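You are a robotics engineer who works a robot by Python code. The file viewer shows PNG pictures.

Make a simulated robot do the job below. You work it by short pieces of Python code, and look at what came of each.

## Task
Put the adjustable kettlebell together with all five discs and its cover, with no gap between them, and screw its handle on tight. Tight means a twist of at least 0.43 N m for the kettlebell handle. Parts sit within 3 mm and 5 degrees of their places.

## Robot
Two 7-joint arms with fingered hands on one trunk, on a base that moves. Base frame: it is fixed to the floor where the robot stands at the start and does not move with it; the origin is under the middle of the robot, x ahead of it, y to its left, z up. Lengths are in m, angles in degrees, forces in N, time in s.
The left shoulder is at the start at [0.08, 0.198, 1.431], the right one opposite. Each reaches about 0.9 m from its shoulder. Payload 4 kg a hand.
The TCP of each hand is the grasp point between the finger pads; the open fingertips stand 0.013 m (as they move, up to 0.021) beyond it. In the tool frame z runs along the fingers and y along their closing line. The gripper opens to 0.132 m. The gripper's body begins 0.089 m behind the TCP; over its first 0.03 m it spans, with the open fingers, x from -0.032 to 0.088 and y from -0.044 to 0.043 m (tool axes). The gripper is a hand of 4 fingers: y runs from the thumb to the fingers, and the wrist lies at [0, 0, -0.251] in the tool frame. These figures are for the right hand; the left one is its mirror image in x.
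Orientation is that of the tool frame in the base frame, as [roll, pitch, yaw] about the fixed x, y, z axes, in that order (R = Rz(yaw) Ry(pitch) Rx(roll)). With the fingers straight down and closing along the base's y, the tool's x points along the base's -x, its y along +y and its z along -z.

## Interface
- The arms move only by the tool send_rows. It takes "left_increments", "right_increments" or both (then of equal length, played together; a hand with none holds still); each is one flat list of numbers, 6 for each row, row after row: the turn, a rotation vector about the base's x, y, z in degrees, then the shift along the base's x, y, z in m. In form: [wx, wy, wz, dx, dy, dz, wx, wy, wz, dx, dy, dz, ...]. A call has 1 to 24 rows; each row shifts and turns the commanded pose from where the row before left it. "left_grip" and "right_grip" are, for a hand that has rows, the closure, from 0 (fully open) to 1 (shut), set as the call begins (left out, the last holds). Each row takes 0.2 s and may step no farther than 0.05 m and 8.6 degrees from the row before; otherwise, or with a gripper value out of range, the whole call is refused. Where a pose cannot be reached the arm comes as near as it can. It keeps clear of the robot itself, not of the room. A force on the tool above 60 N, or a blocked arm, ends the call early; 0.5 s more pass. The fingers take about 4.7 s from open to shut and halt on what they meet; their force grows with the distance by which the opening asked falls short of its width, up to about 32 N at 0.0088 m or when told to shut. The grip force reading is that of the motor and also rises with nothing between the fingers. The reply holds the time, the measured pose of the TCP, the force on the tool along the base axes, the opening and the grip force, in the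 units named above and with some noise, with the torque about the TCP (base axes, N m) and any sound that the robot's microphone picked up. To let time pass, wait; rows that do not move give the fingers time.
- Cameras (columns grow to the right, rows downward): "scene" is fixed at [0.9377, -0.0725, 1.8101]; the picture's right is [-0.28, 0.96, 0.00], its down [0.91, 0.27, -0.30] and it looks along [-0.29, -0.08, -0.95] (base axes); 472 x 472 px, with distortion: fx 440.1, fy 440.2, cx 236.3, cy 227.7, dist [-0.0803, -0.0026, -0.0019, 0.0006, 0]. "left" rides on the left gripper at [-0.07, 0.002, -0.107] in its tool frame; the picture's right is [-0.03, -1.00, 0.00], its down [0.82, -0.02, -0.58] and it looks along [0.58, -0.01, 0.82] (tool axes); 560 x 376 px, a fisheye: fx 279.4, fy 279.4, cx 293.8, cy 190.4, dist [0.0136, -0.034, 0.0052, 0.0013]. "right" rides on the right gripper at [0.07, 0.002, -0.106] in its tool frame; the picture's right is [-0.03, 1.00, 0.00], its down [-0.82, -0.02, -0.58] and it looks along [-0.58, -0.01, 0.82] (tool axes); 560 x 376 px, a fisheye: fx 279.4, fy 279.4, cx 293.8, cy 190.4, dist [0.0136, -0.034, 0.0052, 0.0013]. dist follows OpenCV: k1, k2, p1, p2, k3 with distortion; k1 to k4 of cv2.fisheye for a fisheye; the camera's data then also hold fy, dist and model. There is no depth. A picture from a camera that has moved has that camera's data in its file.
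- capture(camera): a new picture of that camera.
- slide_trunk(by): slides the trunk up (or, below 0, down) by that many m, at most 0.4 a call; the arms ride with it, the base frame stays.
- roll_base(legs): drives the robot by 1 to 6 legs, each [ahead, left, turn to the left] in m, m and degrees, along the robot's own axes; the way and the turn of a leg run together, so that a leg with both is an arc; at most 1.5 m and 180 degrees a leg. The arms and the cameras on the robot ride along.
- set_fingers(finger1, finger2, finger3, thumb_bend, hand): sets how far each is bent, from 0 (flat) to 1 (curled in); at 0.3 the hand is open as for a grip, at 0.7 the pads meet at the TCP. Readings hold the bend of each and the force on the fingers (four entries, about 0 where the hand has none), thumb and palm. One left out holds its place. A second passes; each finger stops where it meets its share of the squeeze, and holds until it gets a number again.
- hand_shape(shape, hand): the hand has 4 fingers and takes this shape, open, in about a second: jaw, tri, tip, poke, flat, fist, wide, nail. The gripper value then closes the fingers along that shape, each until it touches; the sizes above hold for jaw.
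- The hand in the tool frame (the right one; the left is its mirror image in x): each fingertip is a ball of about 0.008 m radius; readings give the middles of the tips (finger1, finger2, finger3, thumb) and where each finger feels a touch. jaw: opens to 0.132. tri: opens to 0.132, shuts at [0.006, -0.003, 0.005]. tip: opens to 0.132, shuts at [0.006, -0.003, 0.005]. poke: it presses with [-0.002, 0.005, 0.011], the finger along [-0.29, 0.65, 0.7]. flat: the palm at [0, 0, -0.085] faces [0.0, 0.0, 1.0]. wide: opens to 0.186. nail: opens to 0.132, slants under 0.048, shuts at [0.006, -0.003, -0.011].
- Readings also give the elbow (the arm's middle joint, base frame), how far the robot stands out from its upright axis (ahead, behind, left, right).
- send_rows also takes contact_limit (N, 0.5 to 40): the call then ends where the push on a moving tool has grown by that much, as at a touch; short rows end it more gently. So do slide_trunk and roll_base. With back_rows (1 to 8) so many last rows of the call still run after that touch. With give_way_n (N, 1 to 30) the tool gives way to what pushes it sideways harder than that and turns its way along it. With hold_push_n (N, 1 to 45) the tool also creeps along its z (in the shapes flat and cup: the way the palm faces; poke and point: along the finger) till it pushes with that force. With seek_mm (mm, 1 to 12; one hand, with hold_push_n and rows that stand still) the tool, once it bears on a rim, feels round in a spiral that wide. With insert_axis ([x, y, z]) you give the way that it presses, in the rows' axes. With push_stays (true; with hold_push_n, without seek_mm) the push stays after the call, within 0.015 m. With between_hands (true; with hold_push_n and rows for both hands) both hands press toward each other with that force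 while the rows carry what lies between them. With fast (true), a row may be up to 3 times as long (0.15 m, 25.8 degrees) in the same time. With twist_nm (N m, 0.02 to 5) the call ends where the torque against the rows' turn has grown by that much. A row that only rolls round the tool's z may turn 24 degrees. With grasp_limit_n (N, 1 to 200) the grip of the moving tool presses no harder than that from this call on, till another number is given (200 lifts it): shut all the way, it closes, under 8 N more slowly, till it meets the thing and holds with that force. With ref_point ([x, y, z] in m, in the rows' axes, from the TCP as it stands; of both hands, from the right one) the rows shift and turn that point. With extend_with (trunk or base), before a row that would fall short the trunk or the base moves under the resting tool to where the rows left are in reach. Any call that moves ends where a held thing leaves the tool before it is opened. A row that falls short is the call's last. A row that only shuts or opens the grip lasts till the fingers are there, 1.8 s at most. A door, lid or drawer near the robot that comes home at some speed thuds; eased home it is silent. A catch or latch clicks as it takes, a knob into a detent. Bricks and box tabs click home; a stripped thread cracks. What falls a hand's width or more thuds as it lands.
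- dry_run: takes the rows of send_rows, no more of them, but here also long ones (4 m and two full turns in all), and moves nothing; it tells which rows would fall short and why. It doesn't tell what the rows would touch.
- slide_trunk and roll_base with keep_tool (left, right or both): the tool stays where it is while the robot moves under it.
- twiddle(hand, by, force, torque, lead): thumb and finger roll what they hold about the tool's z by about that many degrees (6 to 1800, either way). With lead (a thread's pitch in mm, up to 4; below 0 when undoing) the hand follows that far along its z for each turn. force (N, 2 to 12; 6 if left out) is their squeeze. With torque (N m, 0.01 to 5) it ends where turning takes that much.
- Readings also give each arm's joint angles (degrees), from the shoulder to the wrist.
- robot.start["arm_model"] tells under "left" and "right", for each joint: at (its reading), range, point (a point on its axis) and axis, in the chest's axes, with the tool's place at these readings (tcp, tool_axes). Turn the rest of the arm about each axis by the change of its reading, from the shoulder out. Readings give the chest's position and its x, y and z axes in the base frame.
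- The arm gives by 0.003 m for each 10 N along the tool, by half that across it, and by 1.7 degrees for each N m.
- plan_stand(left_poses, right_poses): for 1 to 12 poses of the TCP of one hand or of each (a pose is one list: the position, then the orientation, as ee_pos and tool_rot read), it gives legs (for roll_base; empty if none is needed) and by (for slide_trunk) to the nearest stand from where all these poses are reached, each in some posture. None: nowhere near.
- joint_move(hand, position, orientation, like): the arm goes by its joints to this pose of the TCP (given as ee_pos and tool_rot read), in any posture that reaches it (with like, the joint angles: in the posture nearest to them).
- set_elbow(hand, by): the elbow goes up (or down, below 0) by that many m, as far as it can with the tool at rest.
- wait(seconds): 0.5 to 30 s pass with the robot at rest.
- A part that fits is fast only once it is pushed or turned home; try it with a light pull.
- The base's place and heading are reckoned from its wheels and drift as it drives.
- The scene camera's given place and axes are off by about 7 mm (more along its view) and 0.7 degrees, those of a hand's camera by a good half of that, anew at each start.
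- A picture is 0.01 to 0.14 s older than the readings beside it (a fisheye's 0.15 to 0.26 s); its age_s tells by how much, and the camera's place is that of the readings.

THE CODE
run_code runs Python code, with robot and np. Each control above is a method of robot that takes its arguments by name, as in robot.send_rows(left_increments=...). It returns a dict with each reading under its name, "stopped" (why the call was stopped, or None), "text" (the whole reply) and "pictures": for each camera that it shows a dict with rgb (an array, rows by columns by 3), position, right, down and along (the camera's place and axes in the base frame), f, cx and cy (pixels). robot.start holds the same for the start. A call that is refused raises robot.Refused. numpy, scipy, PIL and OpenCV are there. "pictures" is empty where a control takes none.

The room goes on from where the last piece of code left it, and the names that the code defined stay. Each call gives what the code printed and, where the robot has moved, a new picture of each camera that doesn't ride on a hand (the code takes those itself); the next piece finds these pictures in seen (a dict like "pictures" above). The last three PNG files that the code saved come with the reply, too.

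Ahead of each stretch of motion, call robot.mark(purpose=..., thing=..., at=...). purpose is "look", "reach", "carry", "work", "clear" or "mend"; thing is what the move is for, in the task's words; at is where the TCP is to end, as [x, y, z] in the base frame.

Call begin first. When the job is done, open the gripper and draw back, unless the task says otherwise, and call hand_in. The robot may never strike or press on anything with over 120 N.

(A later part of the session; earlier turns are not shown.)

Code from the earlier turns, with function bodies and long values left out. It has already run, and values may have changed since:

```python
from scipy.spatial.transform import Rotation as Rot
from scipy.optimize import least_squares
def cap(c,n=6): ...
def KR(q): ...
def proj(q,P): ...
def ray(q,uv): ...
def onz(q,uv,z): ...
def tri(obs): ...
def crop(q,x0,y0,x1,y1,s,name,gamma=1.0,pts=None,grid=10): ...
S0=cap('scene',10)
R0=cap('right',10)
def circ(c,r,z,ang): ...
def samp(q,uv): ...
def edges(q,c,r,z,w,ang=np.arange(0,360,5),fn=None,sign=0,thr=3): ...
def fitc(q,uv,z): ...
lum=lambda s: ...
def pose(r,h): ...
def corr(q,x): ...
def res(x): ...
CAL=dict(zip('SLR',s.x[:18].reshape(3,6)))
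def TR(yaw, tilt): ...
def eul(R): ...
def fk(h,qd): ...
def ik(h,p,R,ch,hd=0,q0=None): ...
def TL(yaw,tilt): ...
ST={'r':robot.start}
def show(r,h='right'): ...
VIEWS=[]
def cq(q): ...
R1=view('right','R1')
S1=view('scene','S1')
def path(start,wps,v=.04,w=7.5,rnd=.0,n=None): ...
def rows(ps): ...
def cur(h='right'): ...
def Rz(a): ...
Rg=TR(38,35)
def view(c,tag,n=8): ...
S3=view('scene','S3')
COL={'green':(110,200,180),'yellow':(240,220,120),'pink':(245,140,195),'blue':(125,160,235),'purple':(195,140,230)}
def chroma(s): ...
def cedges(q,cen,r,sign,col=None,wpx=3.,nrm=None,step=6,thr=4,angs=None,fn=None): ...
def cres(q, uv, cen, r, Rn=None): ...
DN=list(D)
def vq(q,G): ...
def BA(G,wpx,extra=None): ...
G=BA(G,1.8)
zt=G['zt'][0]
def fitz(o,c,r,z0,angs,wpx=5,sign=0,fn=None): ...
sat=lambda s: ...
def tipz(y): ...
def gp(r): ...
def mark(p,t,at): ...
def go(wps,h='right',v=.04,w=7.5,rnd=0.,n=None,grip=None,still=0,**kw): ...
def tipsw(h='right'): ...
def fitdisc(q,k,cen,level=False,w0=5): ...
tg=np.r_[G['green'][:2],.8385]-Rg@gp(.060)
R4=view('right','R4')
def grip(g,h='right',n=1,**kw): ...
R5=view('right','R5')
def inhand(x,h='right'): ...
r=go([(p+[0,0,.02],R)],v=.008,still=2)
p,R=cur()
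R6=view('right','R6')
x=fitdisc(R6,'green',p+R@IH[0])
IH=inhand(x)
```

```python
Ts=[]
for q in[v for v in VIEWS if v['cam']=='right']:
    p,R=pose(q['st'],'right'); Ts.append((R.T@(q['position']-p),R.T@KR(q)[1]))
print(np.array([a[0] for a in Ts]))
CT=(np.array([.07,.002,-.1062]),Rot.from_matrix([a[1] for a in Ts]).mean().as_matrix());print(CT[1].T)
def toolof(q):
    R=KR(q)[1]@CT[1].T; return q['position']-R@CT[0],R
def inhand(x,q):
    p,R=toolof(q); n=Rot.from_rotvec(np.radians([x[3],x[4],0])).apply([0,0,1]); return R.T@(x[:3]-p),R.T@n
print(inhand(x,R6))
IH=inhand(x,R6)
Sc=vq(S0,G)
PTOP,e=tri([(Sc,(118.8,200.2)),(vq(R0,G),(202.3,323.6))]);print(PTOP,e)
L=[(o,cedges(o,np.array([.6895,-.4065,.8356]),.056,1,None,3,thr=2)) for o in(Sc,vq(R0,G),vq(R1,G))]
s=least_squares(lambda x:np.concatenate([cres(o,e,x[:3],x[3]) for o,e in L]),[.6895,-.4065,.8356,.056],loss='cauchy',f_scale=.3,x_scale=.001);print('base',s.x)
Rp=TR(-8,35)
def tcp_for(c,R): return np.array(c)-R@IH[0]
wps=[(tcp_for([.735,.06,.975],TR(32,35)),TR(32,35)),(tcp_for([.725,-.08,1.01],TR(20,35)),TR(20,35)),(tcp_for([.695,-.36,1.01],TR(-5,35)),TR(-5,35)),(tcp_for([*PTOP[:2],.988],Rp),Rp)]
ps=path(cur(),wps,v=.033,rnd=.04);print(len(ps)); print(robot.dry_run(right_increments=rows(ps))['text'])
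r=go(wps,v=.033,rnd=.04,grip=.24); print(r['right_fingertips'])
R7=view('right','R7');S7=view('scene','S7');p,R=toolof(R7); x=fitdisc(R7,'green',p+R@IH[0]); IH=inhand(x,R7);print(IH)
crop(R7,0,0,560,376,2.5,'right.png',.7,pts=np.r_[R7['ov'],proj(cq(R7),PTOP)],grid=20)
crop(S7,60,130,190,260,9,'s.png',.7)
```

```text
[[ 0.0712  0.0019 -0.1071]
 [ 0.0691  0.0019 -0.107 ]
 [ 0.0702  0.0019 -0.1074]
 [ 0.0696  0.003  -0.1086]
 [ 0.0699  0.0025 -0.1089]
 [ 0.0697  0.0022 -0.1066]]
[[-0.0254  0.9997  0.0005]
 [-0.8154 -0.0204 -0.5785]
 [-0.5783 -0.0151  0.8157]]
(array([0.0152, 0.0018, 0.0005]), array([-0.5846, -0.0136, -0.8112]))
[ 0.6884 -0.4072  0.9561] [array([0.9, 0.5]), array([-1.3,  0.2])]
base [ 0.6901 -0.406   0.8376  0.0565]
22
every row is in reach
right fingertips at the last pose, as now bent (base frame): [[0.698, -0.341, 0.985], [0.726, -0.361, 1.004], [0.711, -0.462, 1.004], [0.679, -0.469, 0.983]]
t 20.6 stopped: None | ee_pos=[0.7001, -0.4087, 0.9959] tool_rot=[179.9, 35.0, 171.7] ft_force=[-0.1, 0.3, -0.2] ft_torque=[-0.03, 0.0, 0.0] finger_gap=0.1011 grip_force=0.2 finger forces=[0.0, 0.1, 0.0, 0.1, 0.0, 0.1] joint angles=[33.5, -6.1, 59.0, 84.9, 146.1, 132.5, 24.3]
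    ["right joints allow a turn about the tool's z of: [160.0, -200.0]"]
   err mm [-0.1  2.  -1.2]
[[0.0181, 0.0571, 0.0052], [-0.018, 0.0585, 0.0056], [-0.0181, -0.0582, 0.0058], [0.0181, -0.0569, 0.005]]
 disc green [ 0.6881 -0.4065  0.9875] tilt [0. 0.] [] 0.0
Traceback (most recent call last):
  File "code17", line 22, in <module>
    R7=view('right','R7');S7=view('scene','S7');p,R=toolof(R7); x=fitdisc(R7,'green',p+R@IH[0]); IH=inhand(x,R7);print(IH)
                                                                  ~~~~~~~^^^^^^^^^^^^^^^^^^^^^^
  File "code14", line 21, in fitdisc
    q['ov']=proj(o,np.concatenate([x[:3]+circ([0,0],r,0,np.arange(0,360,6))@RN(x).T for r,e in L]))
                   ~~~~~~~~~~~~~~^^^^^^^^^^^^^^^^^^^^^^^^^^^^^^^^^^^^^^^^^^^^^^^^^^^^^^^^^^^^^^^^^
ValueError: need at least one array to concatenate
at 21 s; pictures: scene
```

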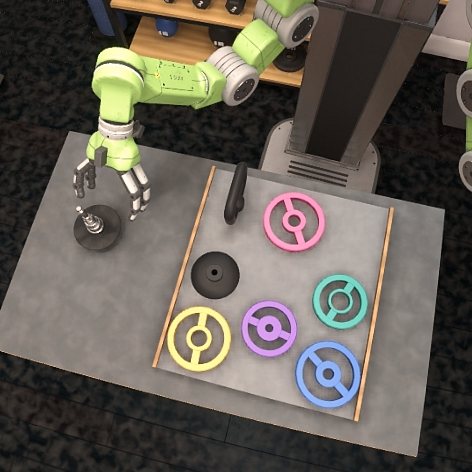

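```python
print(r['text'])
crop(R7,0,0,560,376,2.5,'right.png',.7,pts=proj(cq(R7),PTOP),grid=20)
crop(S7,50,130,190,270,9,'s.png',.7,pts=proj(Sc,tipsw()))
crop(S7,0,0,472,472,3,'s2.png',.7,grid=20)
for p_,R_ in ps: print(p_,np.round(eul(R_),1),(p_+R_@np.array([.018,-.06,.005])))
```

```text
time: 20.6
left_ee_pos: [0.6367, 0.5049, 0.796]
left_tool_rot: [179.7, 0.1, -132.0]
left_ft_force: [0.1, 0.0, -0.2]
left_ft_torque: [-0.03, 0.01, 0.05]
left_finger_gap: 0.1319
left_grip_force: 0.0
left_shape: jaw
left_bend: [0.3, 0.3, 0.3, 0.3]
left_finger forces: [0.0, 0.1, 0.1, 0.0, 0.0, 0.1]
left_fingertips: [[-0.0181, 0.0737, 0.005], [0.0185, 0.0736, 0.0053], [0.0183, -0.0737, 0.0051], [-0.0173, -0.0742, 0.0047]]
left_joint angles: [36.9, 27.9, 1.8, 83.1, 119.4, 148.2, -139.5]
left_elbow: [0.4003, 0.3289, 0.9613]
right_ee_pos: [0.7001, -0.4087, 0.9959]
right_tool_rot: [179.9, 35.0, 171.7]
right_ft_force: [-0.1, 0.3, -0.2]
right_ft_torque: [-0.03, 0.0, 0.0]
right_finger_gap: 0.1011
right_grip_force: 0.2
right_shape: jaw
right_bend: [0.39, 0.4, 0.4, 0.39]
right_finger forces: [0.0, 0.1, 0.0, 0.1, 0.0, 0.1]
right_fingertips: [[0.0181, 0.0571, 0.0052], [-0.018, 0.0585, 0.0056], [-0.0181, -0.0582, 0.0058], [0.0181, -0.0569, 0.005]]
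right_joint angles: [33.5, -6.1, 59.0, 84.9, 146.1, 132.5, 24.3]
right_elbow: [0.3622, -0.2591, 1.0023]
right joints allow a turn about the tool's z of: [160.0, -200.0]
trunk travel left (down, up): [-0.65, 0.19]
robot x, y, heading: [0.1657, 0.0117, -0.0]
stands out: [0.573, 0.275, 0.57, 0.498]
chest position: [0.1679, 0.0128, 1.2408]
chest axes: [[1.0, 0.0023, -0.0022], [-0.0023, 1.0, -0.0003], [0.0022, 0.0003, 1.0]]
[0.7538 0.1036 0.874 ] [-179.8   34.7 -141.7] [0.7815 0.049  0.8598]
[0.7531 0.1001 0.884 ] [-179.8   34.7 -142.3] [0.7803 0.0453 0.8698]
[0.7517 0.0931 0.9039] [-179.9   34.8 -143.4] [0.7779 0.0377 0.8897]
[0.7497 0.0826 0.9339] [-179.9   34.9 -145.1] [0.7742 0.0265 0.9195]
[0.7476 0.0703 0.9618] [-180.    34.9 -146.8] [0.7705 0.0135 0.9474]
[0.7456 0.0509 0.982 ] [-180.    35.  -148.8] [ 0.7665 -0.0066  0.9676]
[0.7436 0.0243 0.9941] [-180.    35.  -151.4] [ 0.7619 -0.0341  0.9797]
[ 0.7416 -0.0065  1.0017] [ 180.   35. -154.] [ 0.7572 -0.0657  0.9873]
[ 0.7396 -0.0373  1.0093] [-180.    35.  -156.6] [ 0.7525 -0.0971  0.9948]
[ 0.7373 -0.0683  1.0152] [-180.    35.  -159.2] [ 0.7475 -0.1286  1.0008]
[ 0.7346 -0.0996  1.0185] [-180.    35.  -161.9] [ 0.7419 -0.1603  1.0041]
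[ 0.7313 -0.1311  1.0191] [-180.    35.  -164.7] [ 0.7357 -0.1921  1.0047]
[ 0.728  -0.1627  1.0191] [-180.    35.  -167.5] [ 0.7294 -0.2239  1.0047]
[ 0.7247 -0.1943  1.0191] [-180.    35.  -170.2] [ 0.7232 -0.2555  1.0047]
[ 0.7214 -0.226   1.0191] [-180.   35. -173.] [ 0.7169 -0.287   1.0047]
[ 0.718  -0.2576  1.0191] [ 180.    35.  -175.8] [ 0.7106 -0.3183  1.0047]
[ 0.7147 -0.2892  1.0191] [ 180.    35.  -178.5] [ 0.7043 -0.3495  1.0047]
[ 0.7114 -0.3208  1.0191] [180.   35.  178.7] [ 0.6981 -0.3805  1.0047]
[ 0.7079 -0.3518  1.0165] [180.   35.  175.9] [ 0.6918 -0.4108  1.0021]
[ 0.7042 -0.3819  1.0097] [180.   35.  173.8] [ 0.6859 -0.4403  0.9953]
[ 0.7015 -0.4011  1.0015] [180.   35.  172.6] [ 0.682  -0.4591  0.9871]
[ 0.7002 -0.4107  0.9971] [180.  35. 172.] [ 0.6801 -0.4684  0.9827]
at 21 s; pictures: right.png, s.png, s2.png
```

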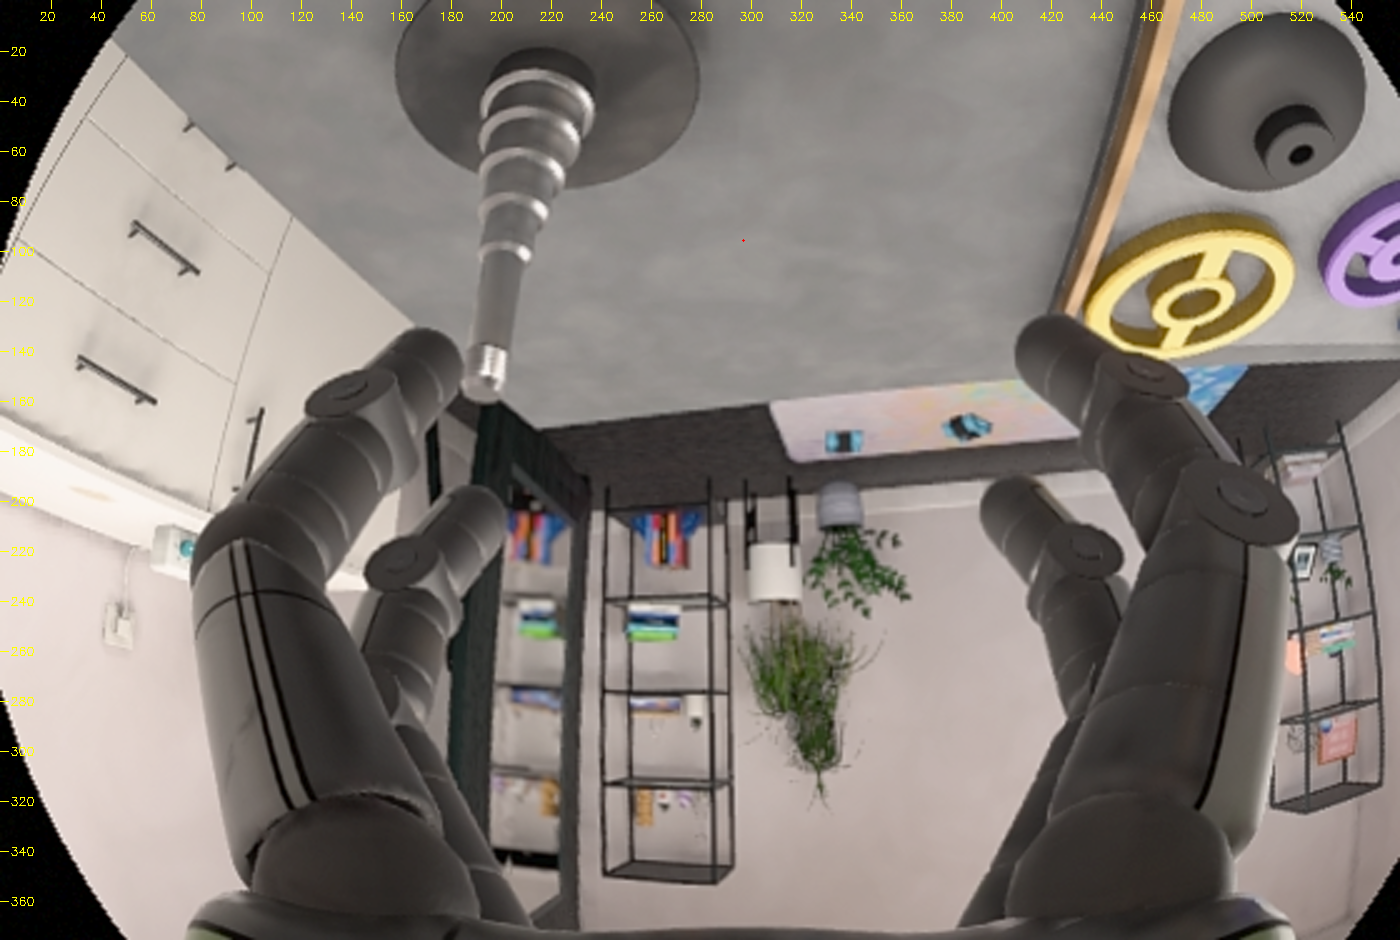

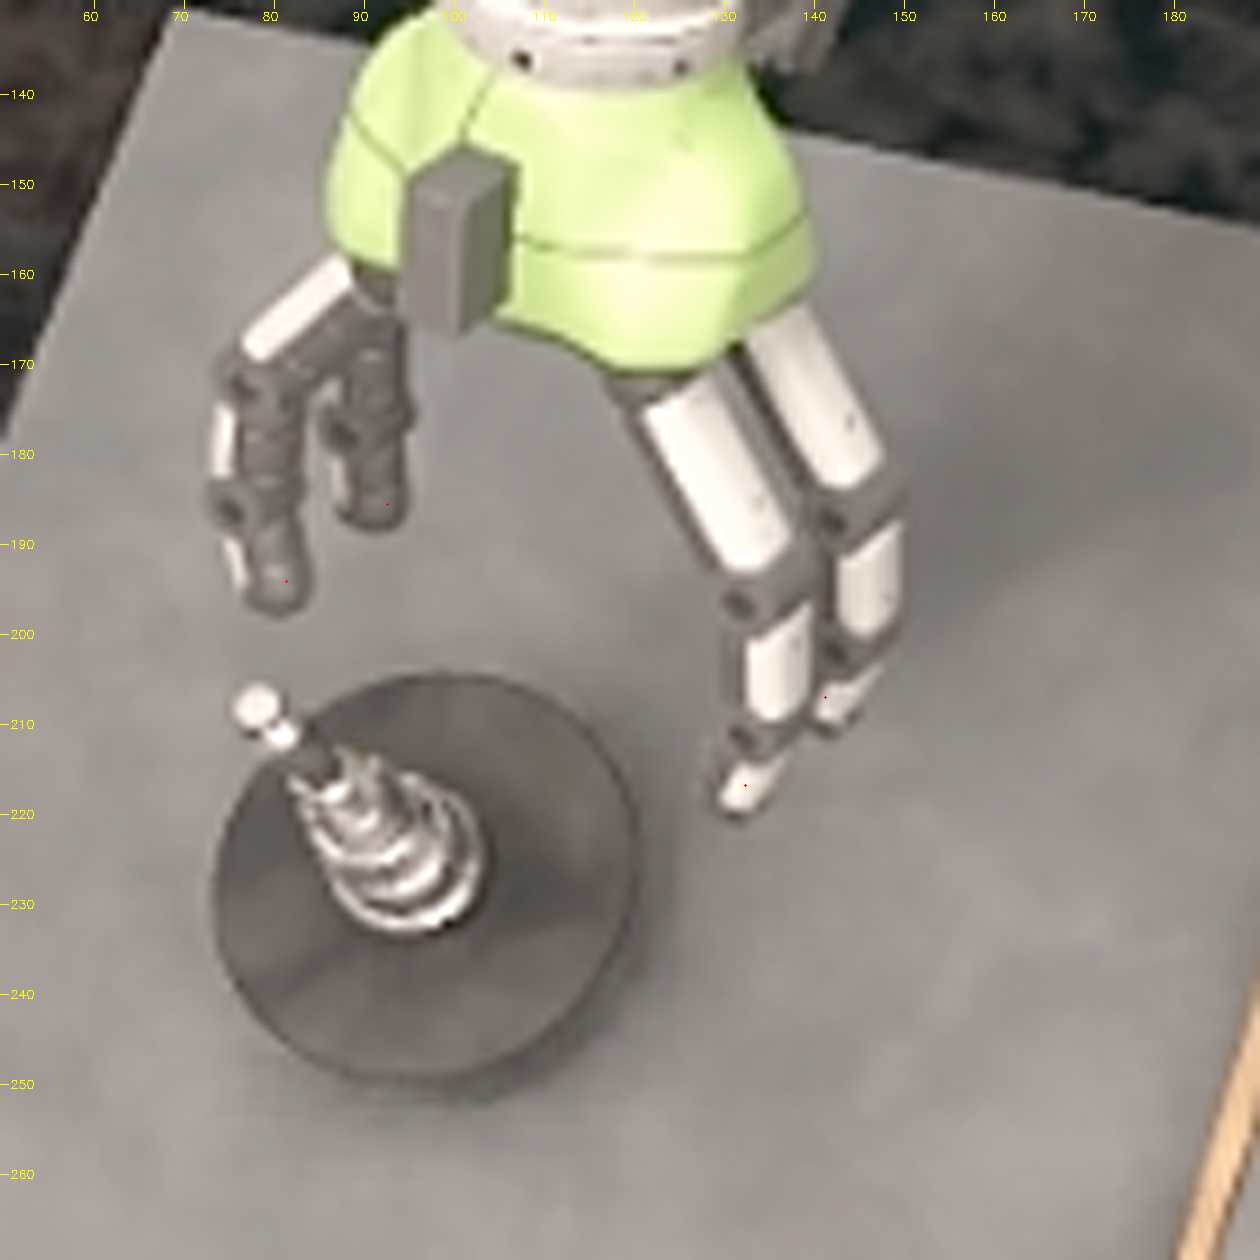

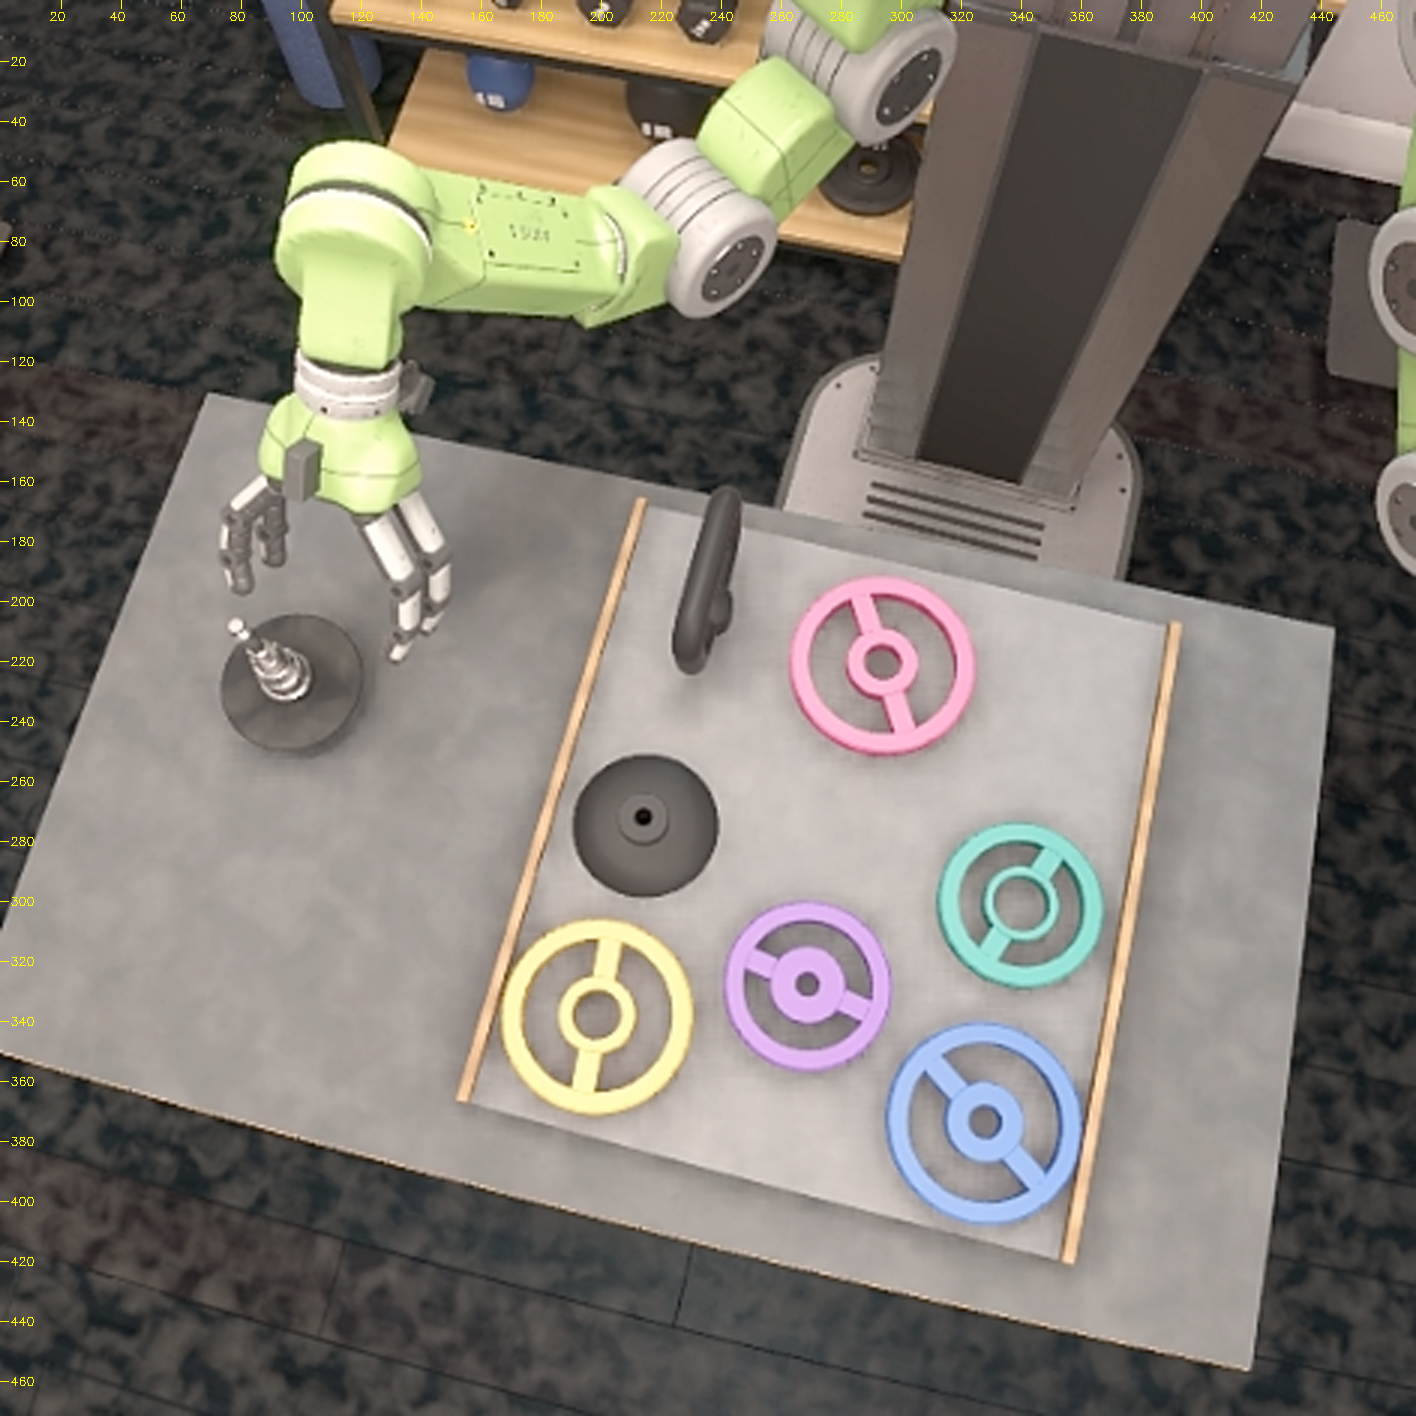

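```python
def sq(q): return corr(q,CAL['S'])
o7=cq(R7); s7=sq(S7)
c0=onz(s7,(96.8,226.8),.8376)[0];print(c0)
L=[(o,cedges(o,c0,.0565,1,None,5,thr=2)) for o in(s7,o7)]
s=least_squares(lambda x:np.concatenate([cres(o,e,x[:3],x[3]) for o,e in L]),[*c0,.056],loss='cauchy',f_scale=.3,x_scale=.001);print('base',s.x)
for o,e in L: print(fitc(o,e,.8376))
e=cedges(Sc,np.array([.69,-.406,.8376]),.0565,1,None,3,thr=2);print('old',fitc(Sc,e,.8376))
print('top',tri([(s7,(78,208)),(o7,(193,155.5))]))
B=s.x[:3].copy()
A=np.arange(0,360,10)
ov=[circ(B,.0565,B[2],A)]+[circ(B,r_,B[2]+.016*i,A) for i,r_ in enumerate((.0195,.016,.013,.010,.0075))]+[circ(B,.005,.956,A[::3])]
crop(R7,150,0,300,175,8,'right.png',.7,pts=proj(o7,np.concatenate(ov)))
crop(R7,450,0,560,90,12,'s.png',.6)
def scenedisc(q,k,c,z):
    o=sq(q); c=np.array(c[:2],float)
    for w in(4,2):
        L=[(r,cedges(o,np.r_[c,z],r,sg,COL[k],w)) for r,sg in[(G[k][2],1),(G['rh'][0],-1),(G[k][3],1)]]; L=[(r,e) for r,e in L if len(e)>3]
        s=least_squares(lambda x:np.concatenate([cres(o,e,np.r_[x,z],r) for r,e in L]),c,loss='soft_l1',f_scale=.3,x_scale=.001); c=s.x
    return c
for k in DN: print(k,scenedisc(S7,k,G[k],zt),scenedisc(S0,k,G[k],zt),G[k])
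```

```text
[ 0.7295 -0.4825  0.8376]
base [ 0.7292 -0.4832  0.8364  0.0563]
(array([ 0.7297, -0.4817,  0.0569]), np.float64(0.0003934077243865561))
(array([ 0.7285, -0.4828,  0.0559]), np.float64(0.00013985614173378513))
old (array([ 0.6902, -0.4059,  0.0568]), np.float64(0.00033610343036996615))
top (array([ 0.7288, -0.4834,  0.96  ]), [array([0.3, 0.2]), array([-0.9,  0.4])])
green [0.7418 0.0943] [0.7463 0.0974] [0.7462 0.0974 0.0207 0.0461]
yellow [ 0.9025 -0.1782] [ 0.9025 -0.1782] [ 0.9024 -0.1783  0.017   0.0535]
pink [ 0.5905 -0.0474] [ 0.5905 -0.0474] [ 0.5905 -0.0475  0.0143  0.0568]
blue [0.8982 0.1033] [0.8982 0.1033] [0.8984 0.1033 0.0115 0.0541]
purple [ 0.8404 -0.0401] [ 0.8404 -0.0401] [ 0.8405 -0.04    0.0084  0.046 ]
at 21 s; pictures: right.png, s.png
```

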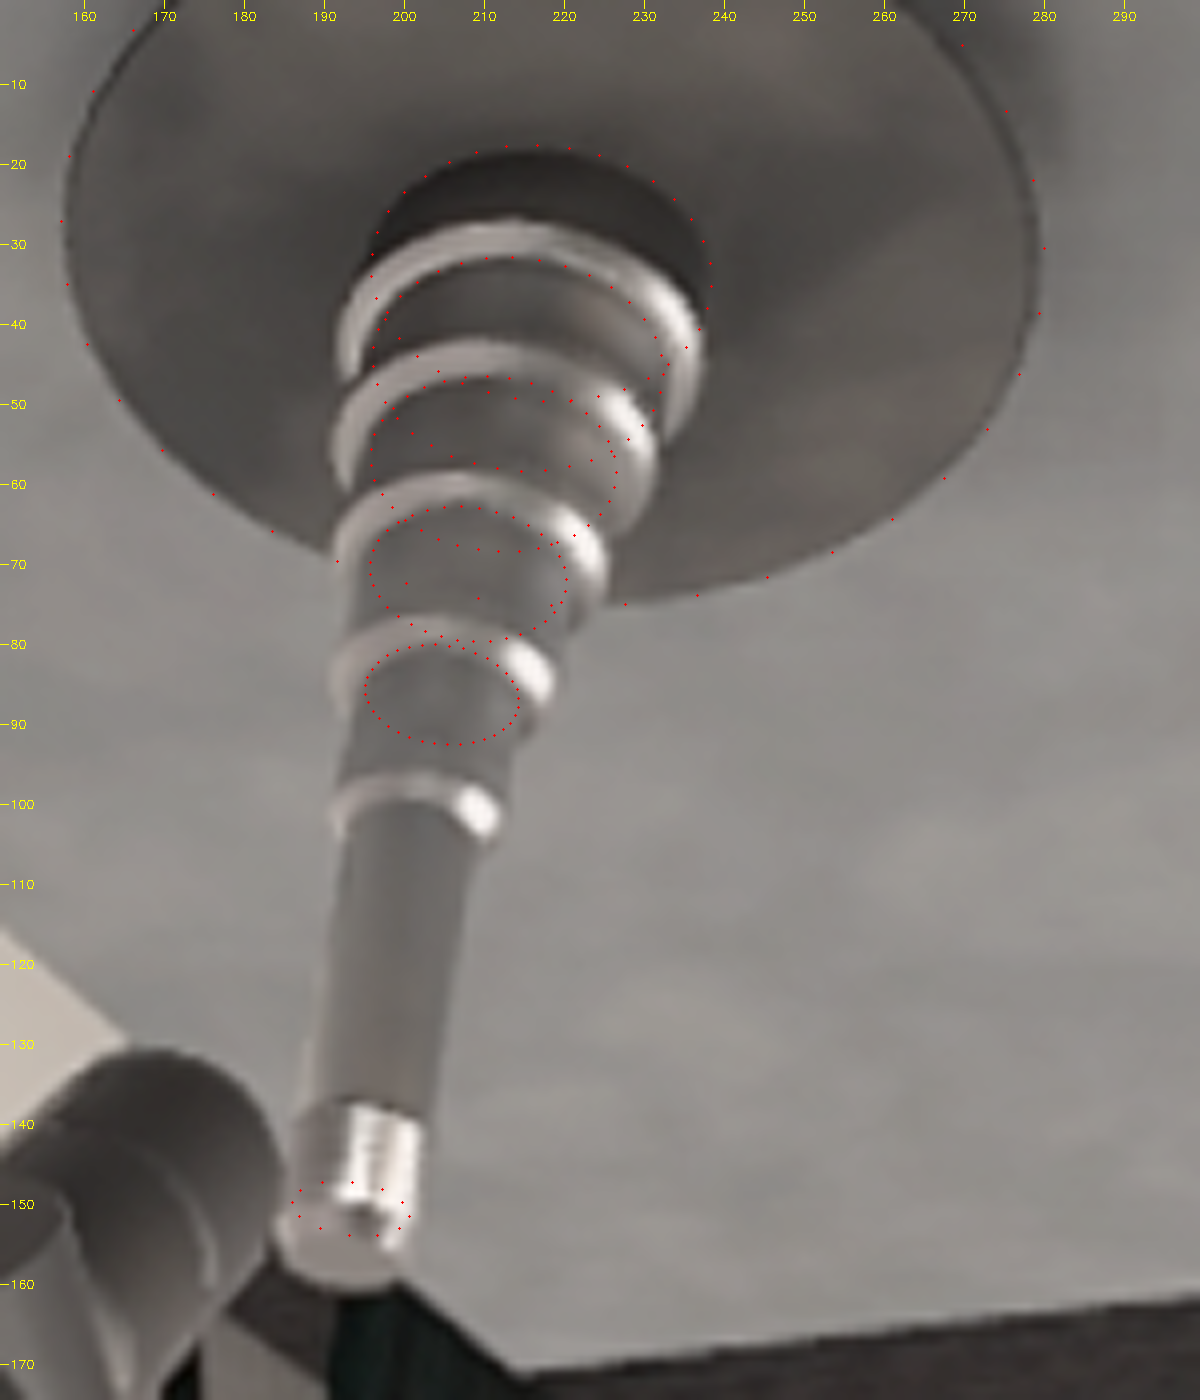

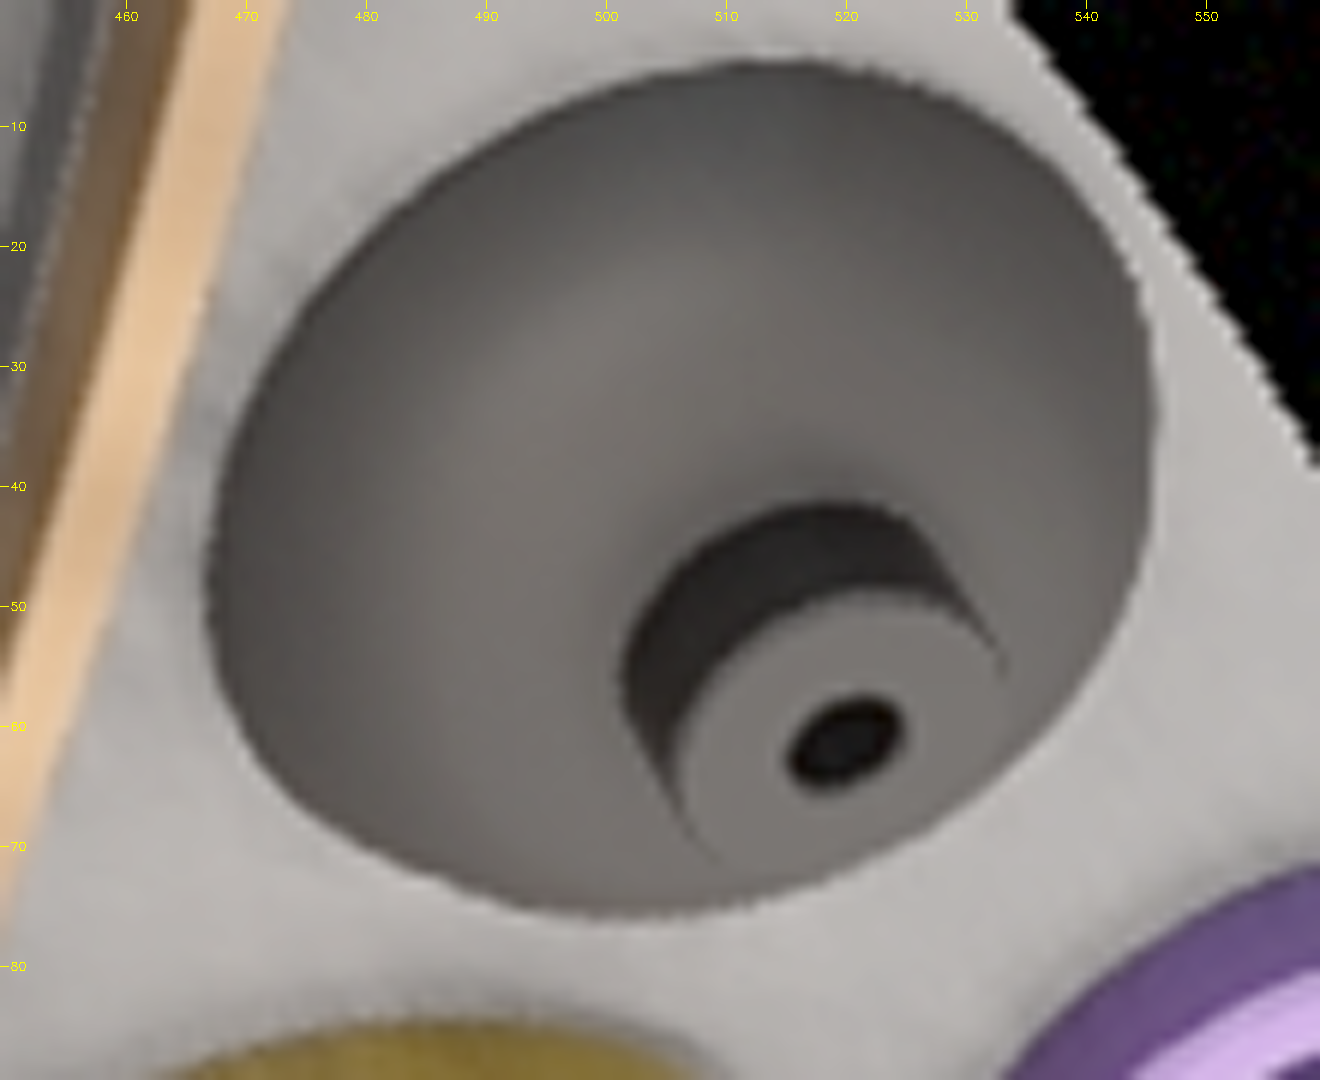

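```python
def toolpts(q,P):
    p,R=pose(q['st'],'right'); return proj(sq(q),p+np.array(P)@R.T)
P=[[x,0,z] for x in(-.032,-.042,-.052) for z in(-.089,-.099,-.109,-.119)]
crop(S7,70,125,150,185,12,'s.png',.7,pts=toolpts(S7,P))
crop(S3,315,235,395,295,12,'s2.png',.7,pts=toolpts(S3,P))
crop(S1,165,95,245,155,12,'right.png',.7,pts=toolpts(S1,P))
print(toolpts(S7,P),toolpts(S3,P),toolpts(S1,P))
```

```text
[[104.3797 168.1629]
 [104.627  163.5105]
 [104.8809 158.786 ]
 [105.1414 153.9879]
 [101.1818 170.5977]
 [101.4049 165.9189]
 [101.6342 161.1667]
 [101.87   156.3397]
 [ 97.9238 173.0805]
 [ 98.1217 168.3753]
 [ 98.3255 163.5954]
 [ 98.5354 158.7393]] [[359.2377 278.1632]
 [358.9683 274.3645]
 [358.6931 270.5038]
 [358.4119 266.5797]
 [362.0641 281.668 ]
 [361.8166 277.8621]
 [361.5635 273.9933]
 [361.3046 270.0602]
 [364.9424 285.2387]
 [364.7176 281.4261]
 [364.4875 277.5498]
 [364.2519 273.6083]] [[202.0912 132.5889]
 [201.6063 129.6426]
 [201.1096 126.6226]
 [200.6004 123.5262]
 [200.3496 137.5185]
 [199.8405 134.6207]
 [199.3187 131.6501]
 [198.7839 128.6039]
 [198.5948 142.4901]
 [198.061  139.6421]
 [197.5139 136.722 ]
 [196.953  133.7272]]
at 21 s; pictures: s.png, s2.png, right.png
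```

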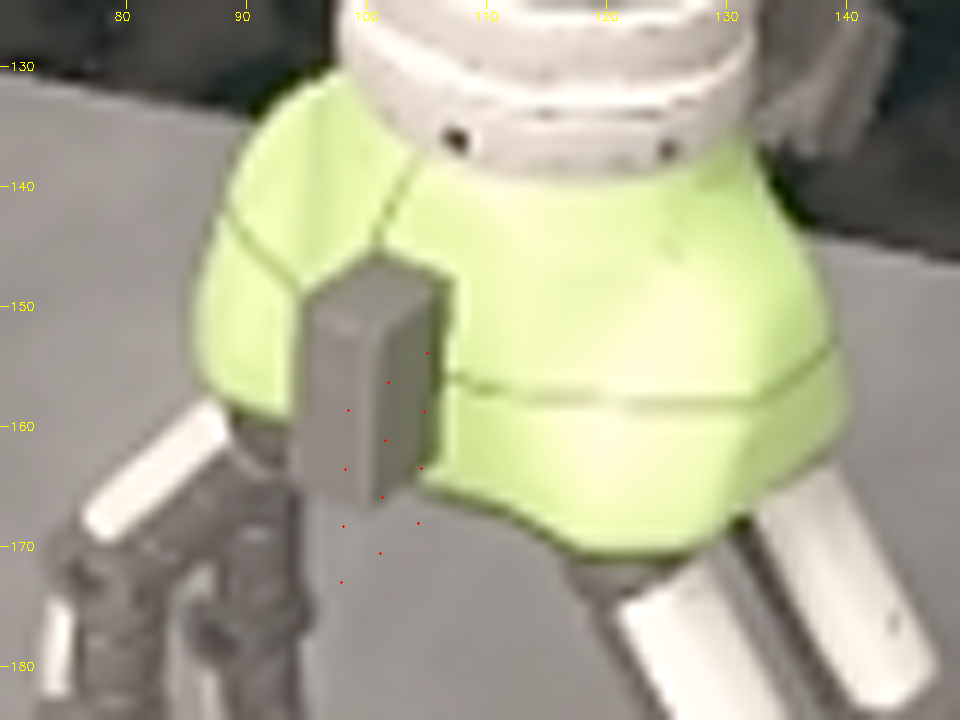

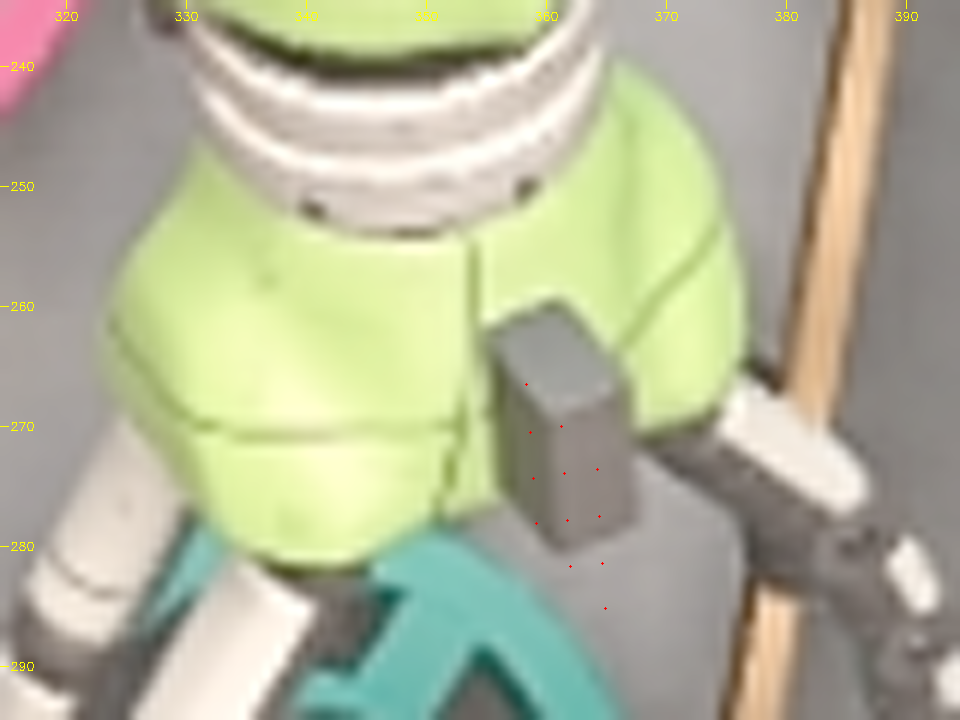

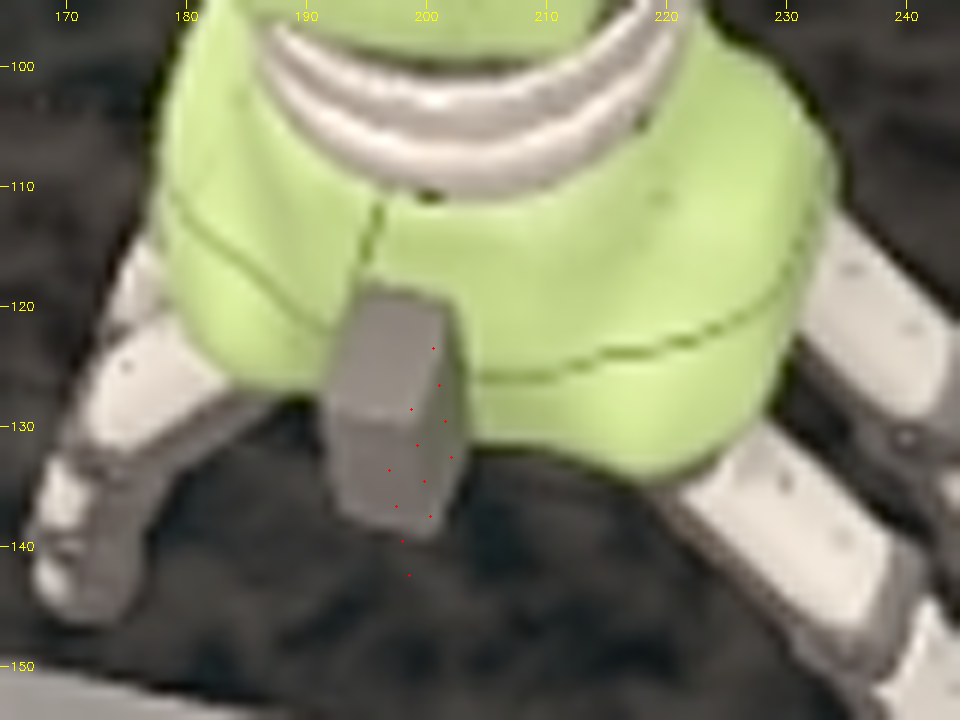

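```python
G['green'][:2]=[.7418,.0943]
tg=np.array([.7497,.1005,.8538])
mark('mend','green disc',tg)
wps=[([.70,-.36,1.015],TR(-4,35)),([.735,-.08,1.0],TR(22,35)),(tg+[0,0,.075],Rg),(tg+[0,0,.035],Rg)]
r=go(wps,v=.042,rnd=.04,grip=0)
R8=view('right','R8'); x=fitdisc(R8,'green',np.r_[G['green'][:2],zt],level=True); print(tipsw(),toolof(R8)[0])
```

```text
t 24.9 stopped: None | ee_pos=[0.7511, 0.0992, 0.8917] tool_rot=[-179.9, 35.0, -142.0] ft_force=[-0.4, 0.4, -0.5] ft_torque=[0.0, 0.0, -0.01] finger_gap=0.1311 grip_force=0.2 finger forces=[0.0, 0.0, 0.0, 0.0, 0.1, 0.0] joint angles=[-26.5, 5.2, 36.2, 79.5, 153.7, 104.4, 47.4]
    ["right joints allow a turn about the tool's z of: [120.0, -220.0]"]
   err mm [ 1.4 -1.3  2.9]
 disc green [0.7421 0.0945 0.8445] tilt [-0.01 -0.  ] [90, 74, 89] 0.2
[[0.6963 0.1508 0.8775]
 [0.7207 0.1689 0.8972]
 [0.8102 0.0528 0.8974]
 [0.7872 0.0334 0.8772]] [0.7497 0.0985 0.8913]
at 25 s; pictures: scene
```

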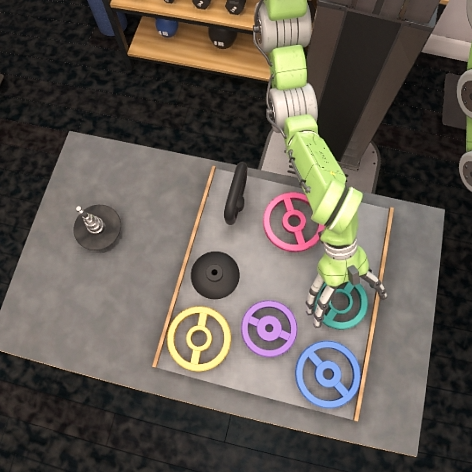

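```python
def cur(h='right'):
    p,R=pose(ST['r'],h)
    if h=='right':
        vs=[v for v in VIEWS if v['cam']=='right' and v['st']['time']==ST['r']['time']]
        if vs: return toolof(vs[-1])
    return p,R
DT=np.array([.0138,0,.0003])
tg=x[:3]-Rg@DT
r=go([(tg,Rg)],v=.014)
r=grip(1,n=4);print(tipsw())
R9=view('right','R9'); x=fitdisc(R9,'green',x[:3]); IH=inhand(x,R9);print(IH)
crop(R9,0,0,560,376,2.5,'right.png',.7,pts=R9['ov'],grid=20)
```

```text
t 26.3 stopped: None | ee_pos=[0.751, 0.1029, 0.8526] tool_rot=[-179.9, 35.0, -142.0] ft_force=[0.2, 0.8, 1.6] ft_torque=[-0.02, 0.01, 0.0] finger_gap=0.1311 grip_force=0.1 finger forces=[0.4, 0.0, 0.0, 0.0, 0.5, 0.0] joint angles=[-26.8, 5.3, 31.9, 77.9, 157.2, 96.5, 50.6]
    ['right_touch: [[0.0225, 0.0762, 0.0112], -, -, [0.0232, -0.08, 0.0112]]', "right joints allow a turn about the tool's z of: [120.0, -220.0]"]
   err mm [ 0.1  1.6 -0. ]
t 31.4 stopped: None | ee_pos=[0.7529, 0.1017, 0.8519] tool_rot=[179.6, 35.0, -142.3] ft_force=[2.4, -1.7, 1.5] ft_torque=[0.16, 0.16, 0.02] finger_gap=0.0609 grip_force=32.0 finger forces=[37.8, 0.0, 0.1, 0.0, 38.2, 0.0] joint angles=[-26.6, 5.4, 31.9, 77.9, 157.5, 96.6, 50.5]
    ['left_mean force: [-0.07, 0.0, -0.03]', 'right_mean force: [0.21, -0.18, 2.18]', 'right_touch: [[0.0192, 0.0632, 0.0052], -, -, [0.0175, -0.0549, 0.0011]]', "right joints allow a turn about the tool's z of: [120.0, -220.0]"]
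[[0.0179, 0.0671, 0.0045], [-0.0175, 0.0052, 0.0038], [-0.0174, -0.0041, 0.0033], [0.0173, -0.0595, 0.0039]] [0.34, 0.72, 0.72, 0.43]
[[0.7021 0.1473 0.8383]
 [0.7628 0.1159 0.8589]
 [0.7682 0.1084 0.8592]
 [0.78   0.0475 0.8384]]
 disc green [0.7402 0.0968 0.8439] tilt [-0.29 -0.19] [90, 72, 88] 0.37
(array([ 0.0147,  0.0036, -0.0008]), array([-0.5727,  0.0133, -0.8196]))
at 31 s; pictures: scene, right.png
```

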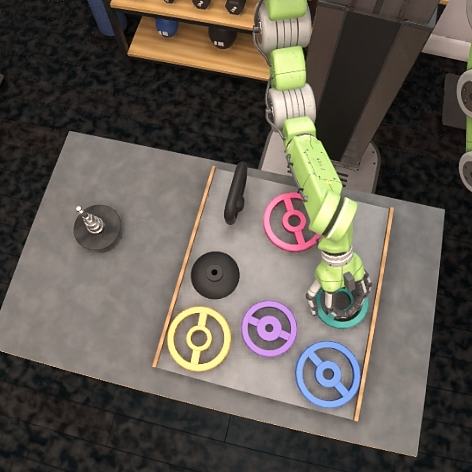

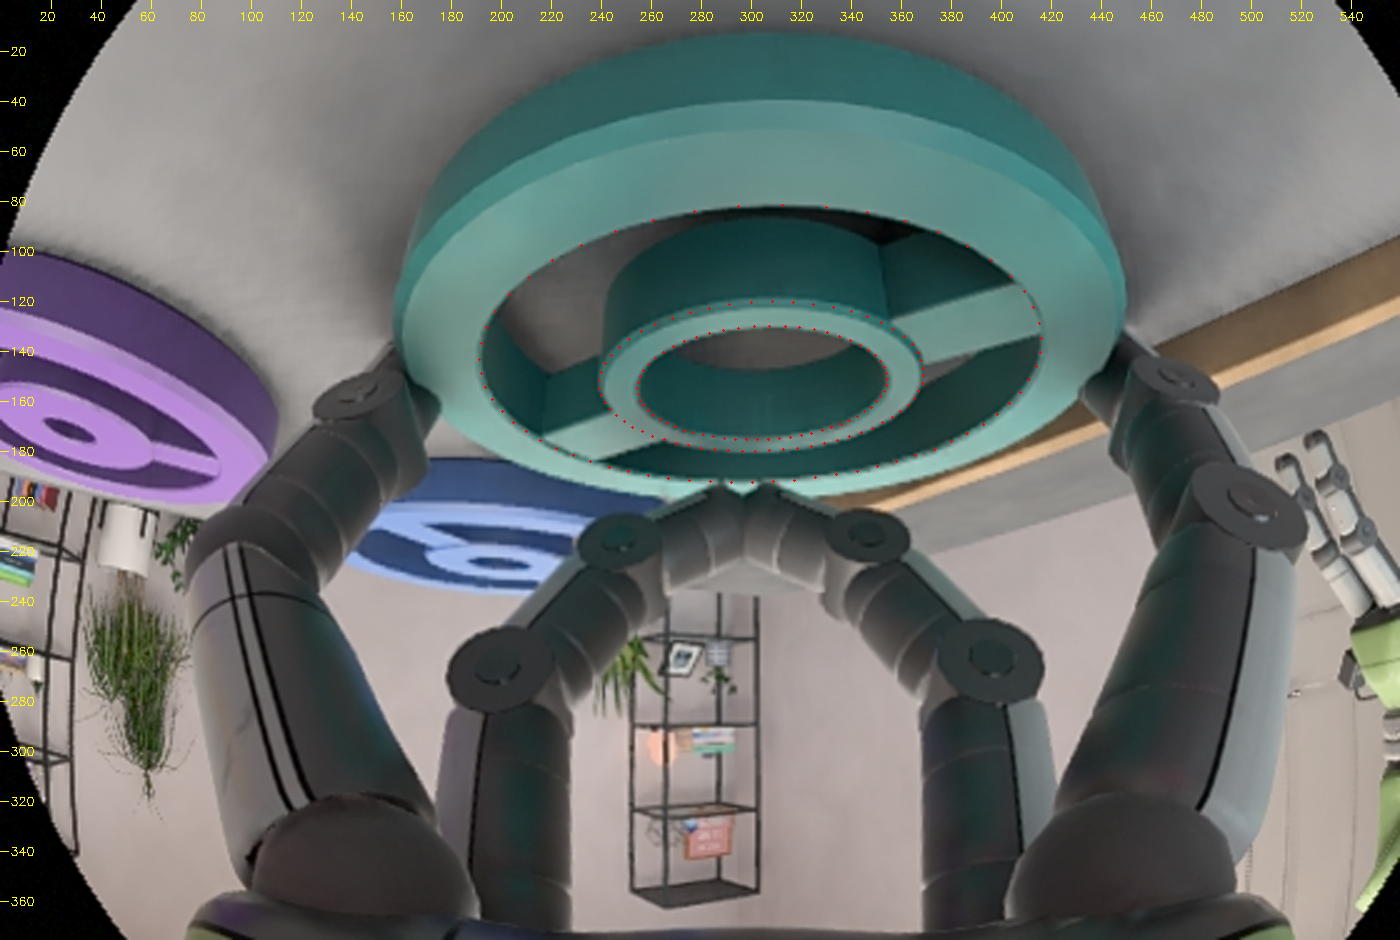

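```python
B=np.array([.729,-.483,.8365]); ZTOP=.960
Rp=TR(-12,35)
mark('carry','green disc',tcp_for(B+[0,0,.016],Rp))
wps=[(tcp_for([.74,.093,.89],Rg),Rg),(tcp_for([.74,.03,.975],TR(32,35)),TR(32,35)),(tcp_for([.745,-.10,1.005],TR(20,35)),TR(20,35)),(tcp_for([.732,-.43,1.005],TR(-9,35)),TR(-9,35)),(tcp_for([*B[:2],.992],Rp),Rp)]
ps=path(cur(),wps,v=.035,rnd=.035);print(len(ps)); t=robot.dry_run(right_increments=rows(ps))['text'];print(t)
assert t.startswith('every row')
r=go(wps,v=.035,rnd=.035); print(r['right_fingertips'])
R10=view('right','R10');S10=view('scene','S10');p,R=toolof(R10); x=fitdisc(R10,'green',p+R@IH[0]); IH=inhand(x,R10);print(IH)
STEP=(.0198,.0168,.0138,.0108,.0078)
def postov(B,n0=0):
    A=np.arange(0,360,10)
    return np.concatenate([circ(B,.056,B[2],A)]+[circ(B,r_,B[2]+.016*i,A) for i,r_ in enumerate(STEP) if i>=n0]+[circ(B,.0056,ZTOP,A[::3])])
crop(R10,100,0,500,260,3.5,'right.png',.7,pts=np.r_[R10['ov'],proj(cq(R10),postov(B))],grid=20)
crop(S10,30,150,150,270,9,'s.png',.7)
print(scenedisc(S10,'green',x,x[2]))
```

```text
23
every row is in reach
right fingertips at the last pose, as now bent (base frame): [[0.742, -0.42, 0.986], [0.758, -0.487, 1.007], [0.756, -0.495, 1.008], [0.716, -0.543, 0.987]]
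t 37.0 stopped: None | ee_pos=[0.7407, -0.4875, 0.9988] tool_rot=[-179.5, 35.1, 168.3] ft_force=[0.5, -0.9, -5.2] ft_torque=[-0.05, -0.08, -0.01] finger_gap=0.0609 grip_force=31.6 finger forces=[35.7, 0.0, 0.0, 0.1, 35.6, 0.0] joint angles=[37.9, 11.5, 47.9, 74.4, 150.3, 125.5, 27.0]
    ['right_touch: [[0.0185, 0.0628, 0.0015], -, -, [0.0185, -0.055, 0.001]]', "right joints allow a turn about the tool's z of: [150.0, -200.0]"]
   err mm [ 0.3  1.6 -1. ]
[[0.0179, 0.0671, 0.0045], [-0.0175, 0.0052, 0.0038], [-0.0174, -0.0041, 0.0033], [0.0173, -0.0595, 0.0039]]
 disc green [ 0.7274 -0.4833  0.9908] tilt [-1.05  1.16] [90, 69, 82] 0.23
(array([ 0.0153,  0.0042, -0.0006]), array([-0.5875,  0.0159, -0.8091]))
[ 0.7288 -0.4831]
at 37 s; pictures: scene, right.png, s.png
```

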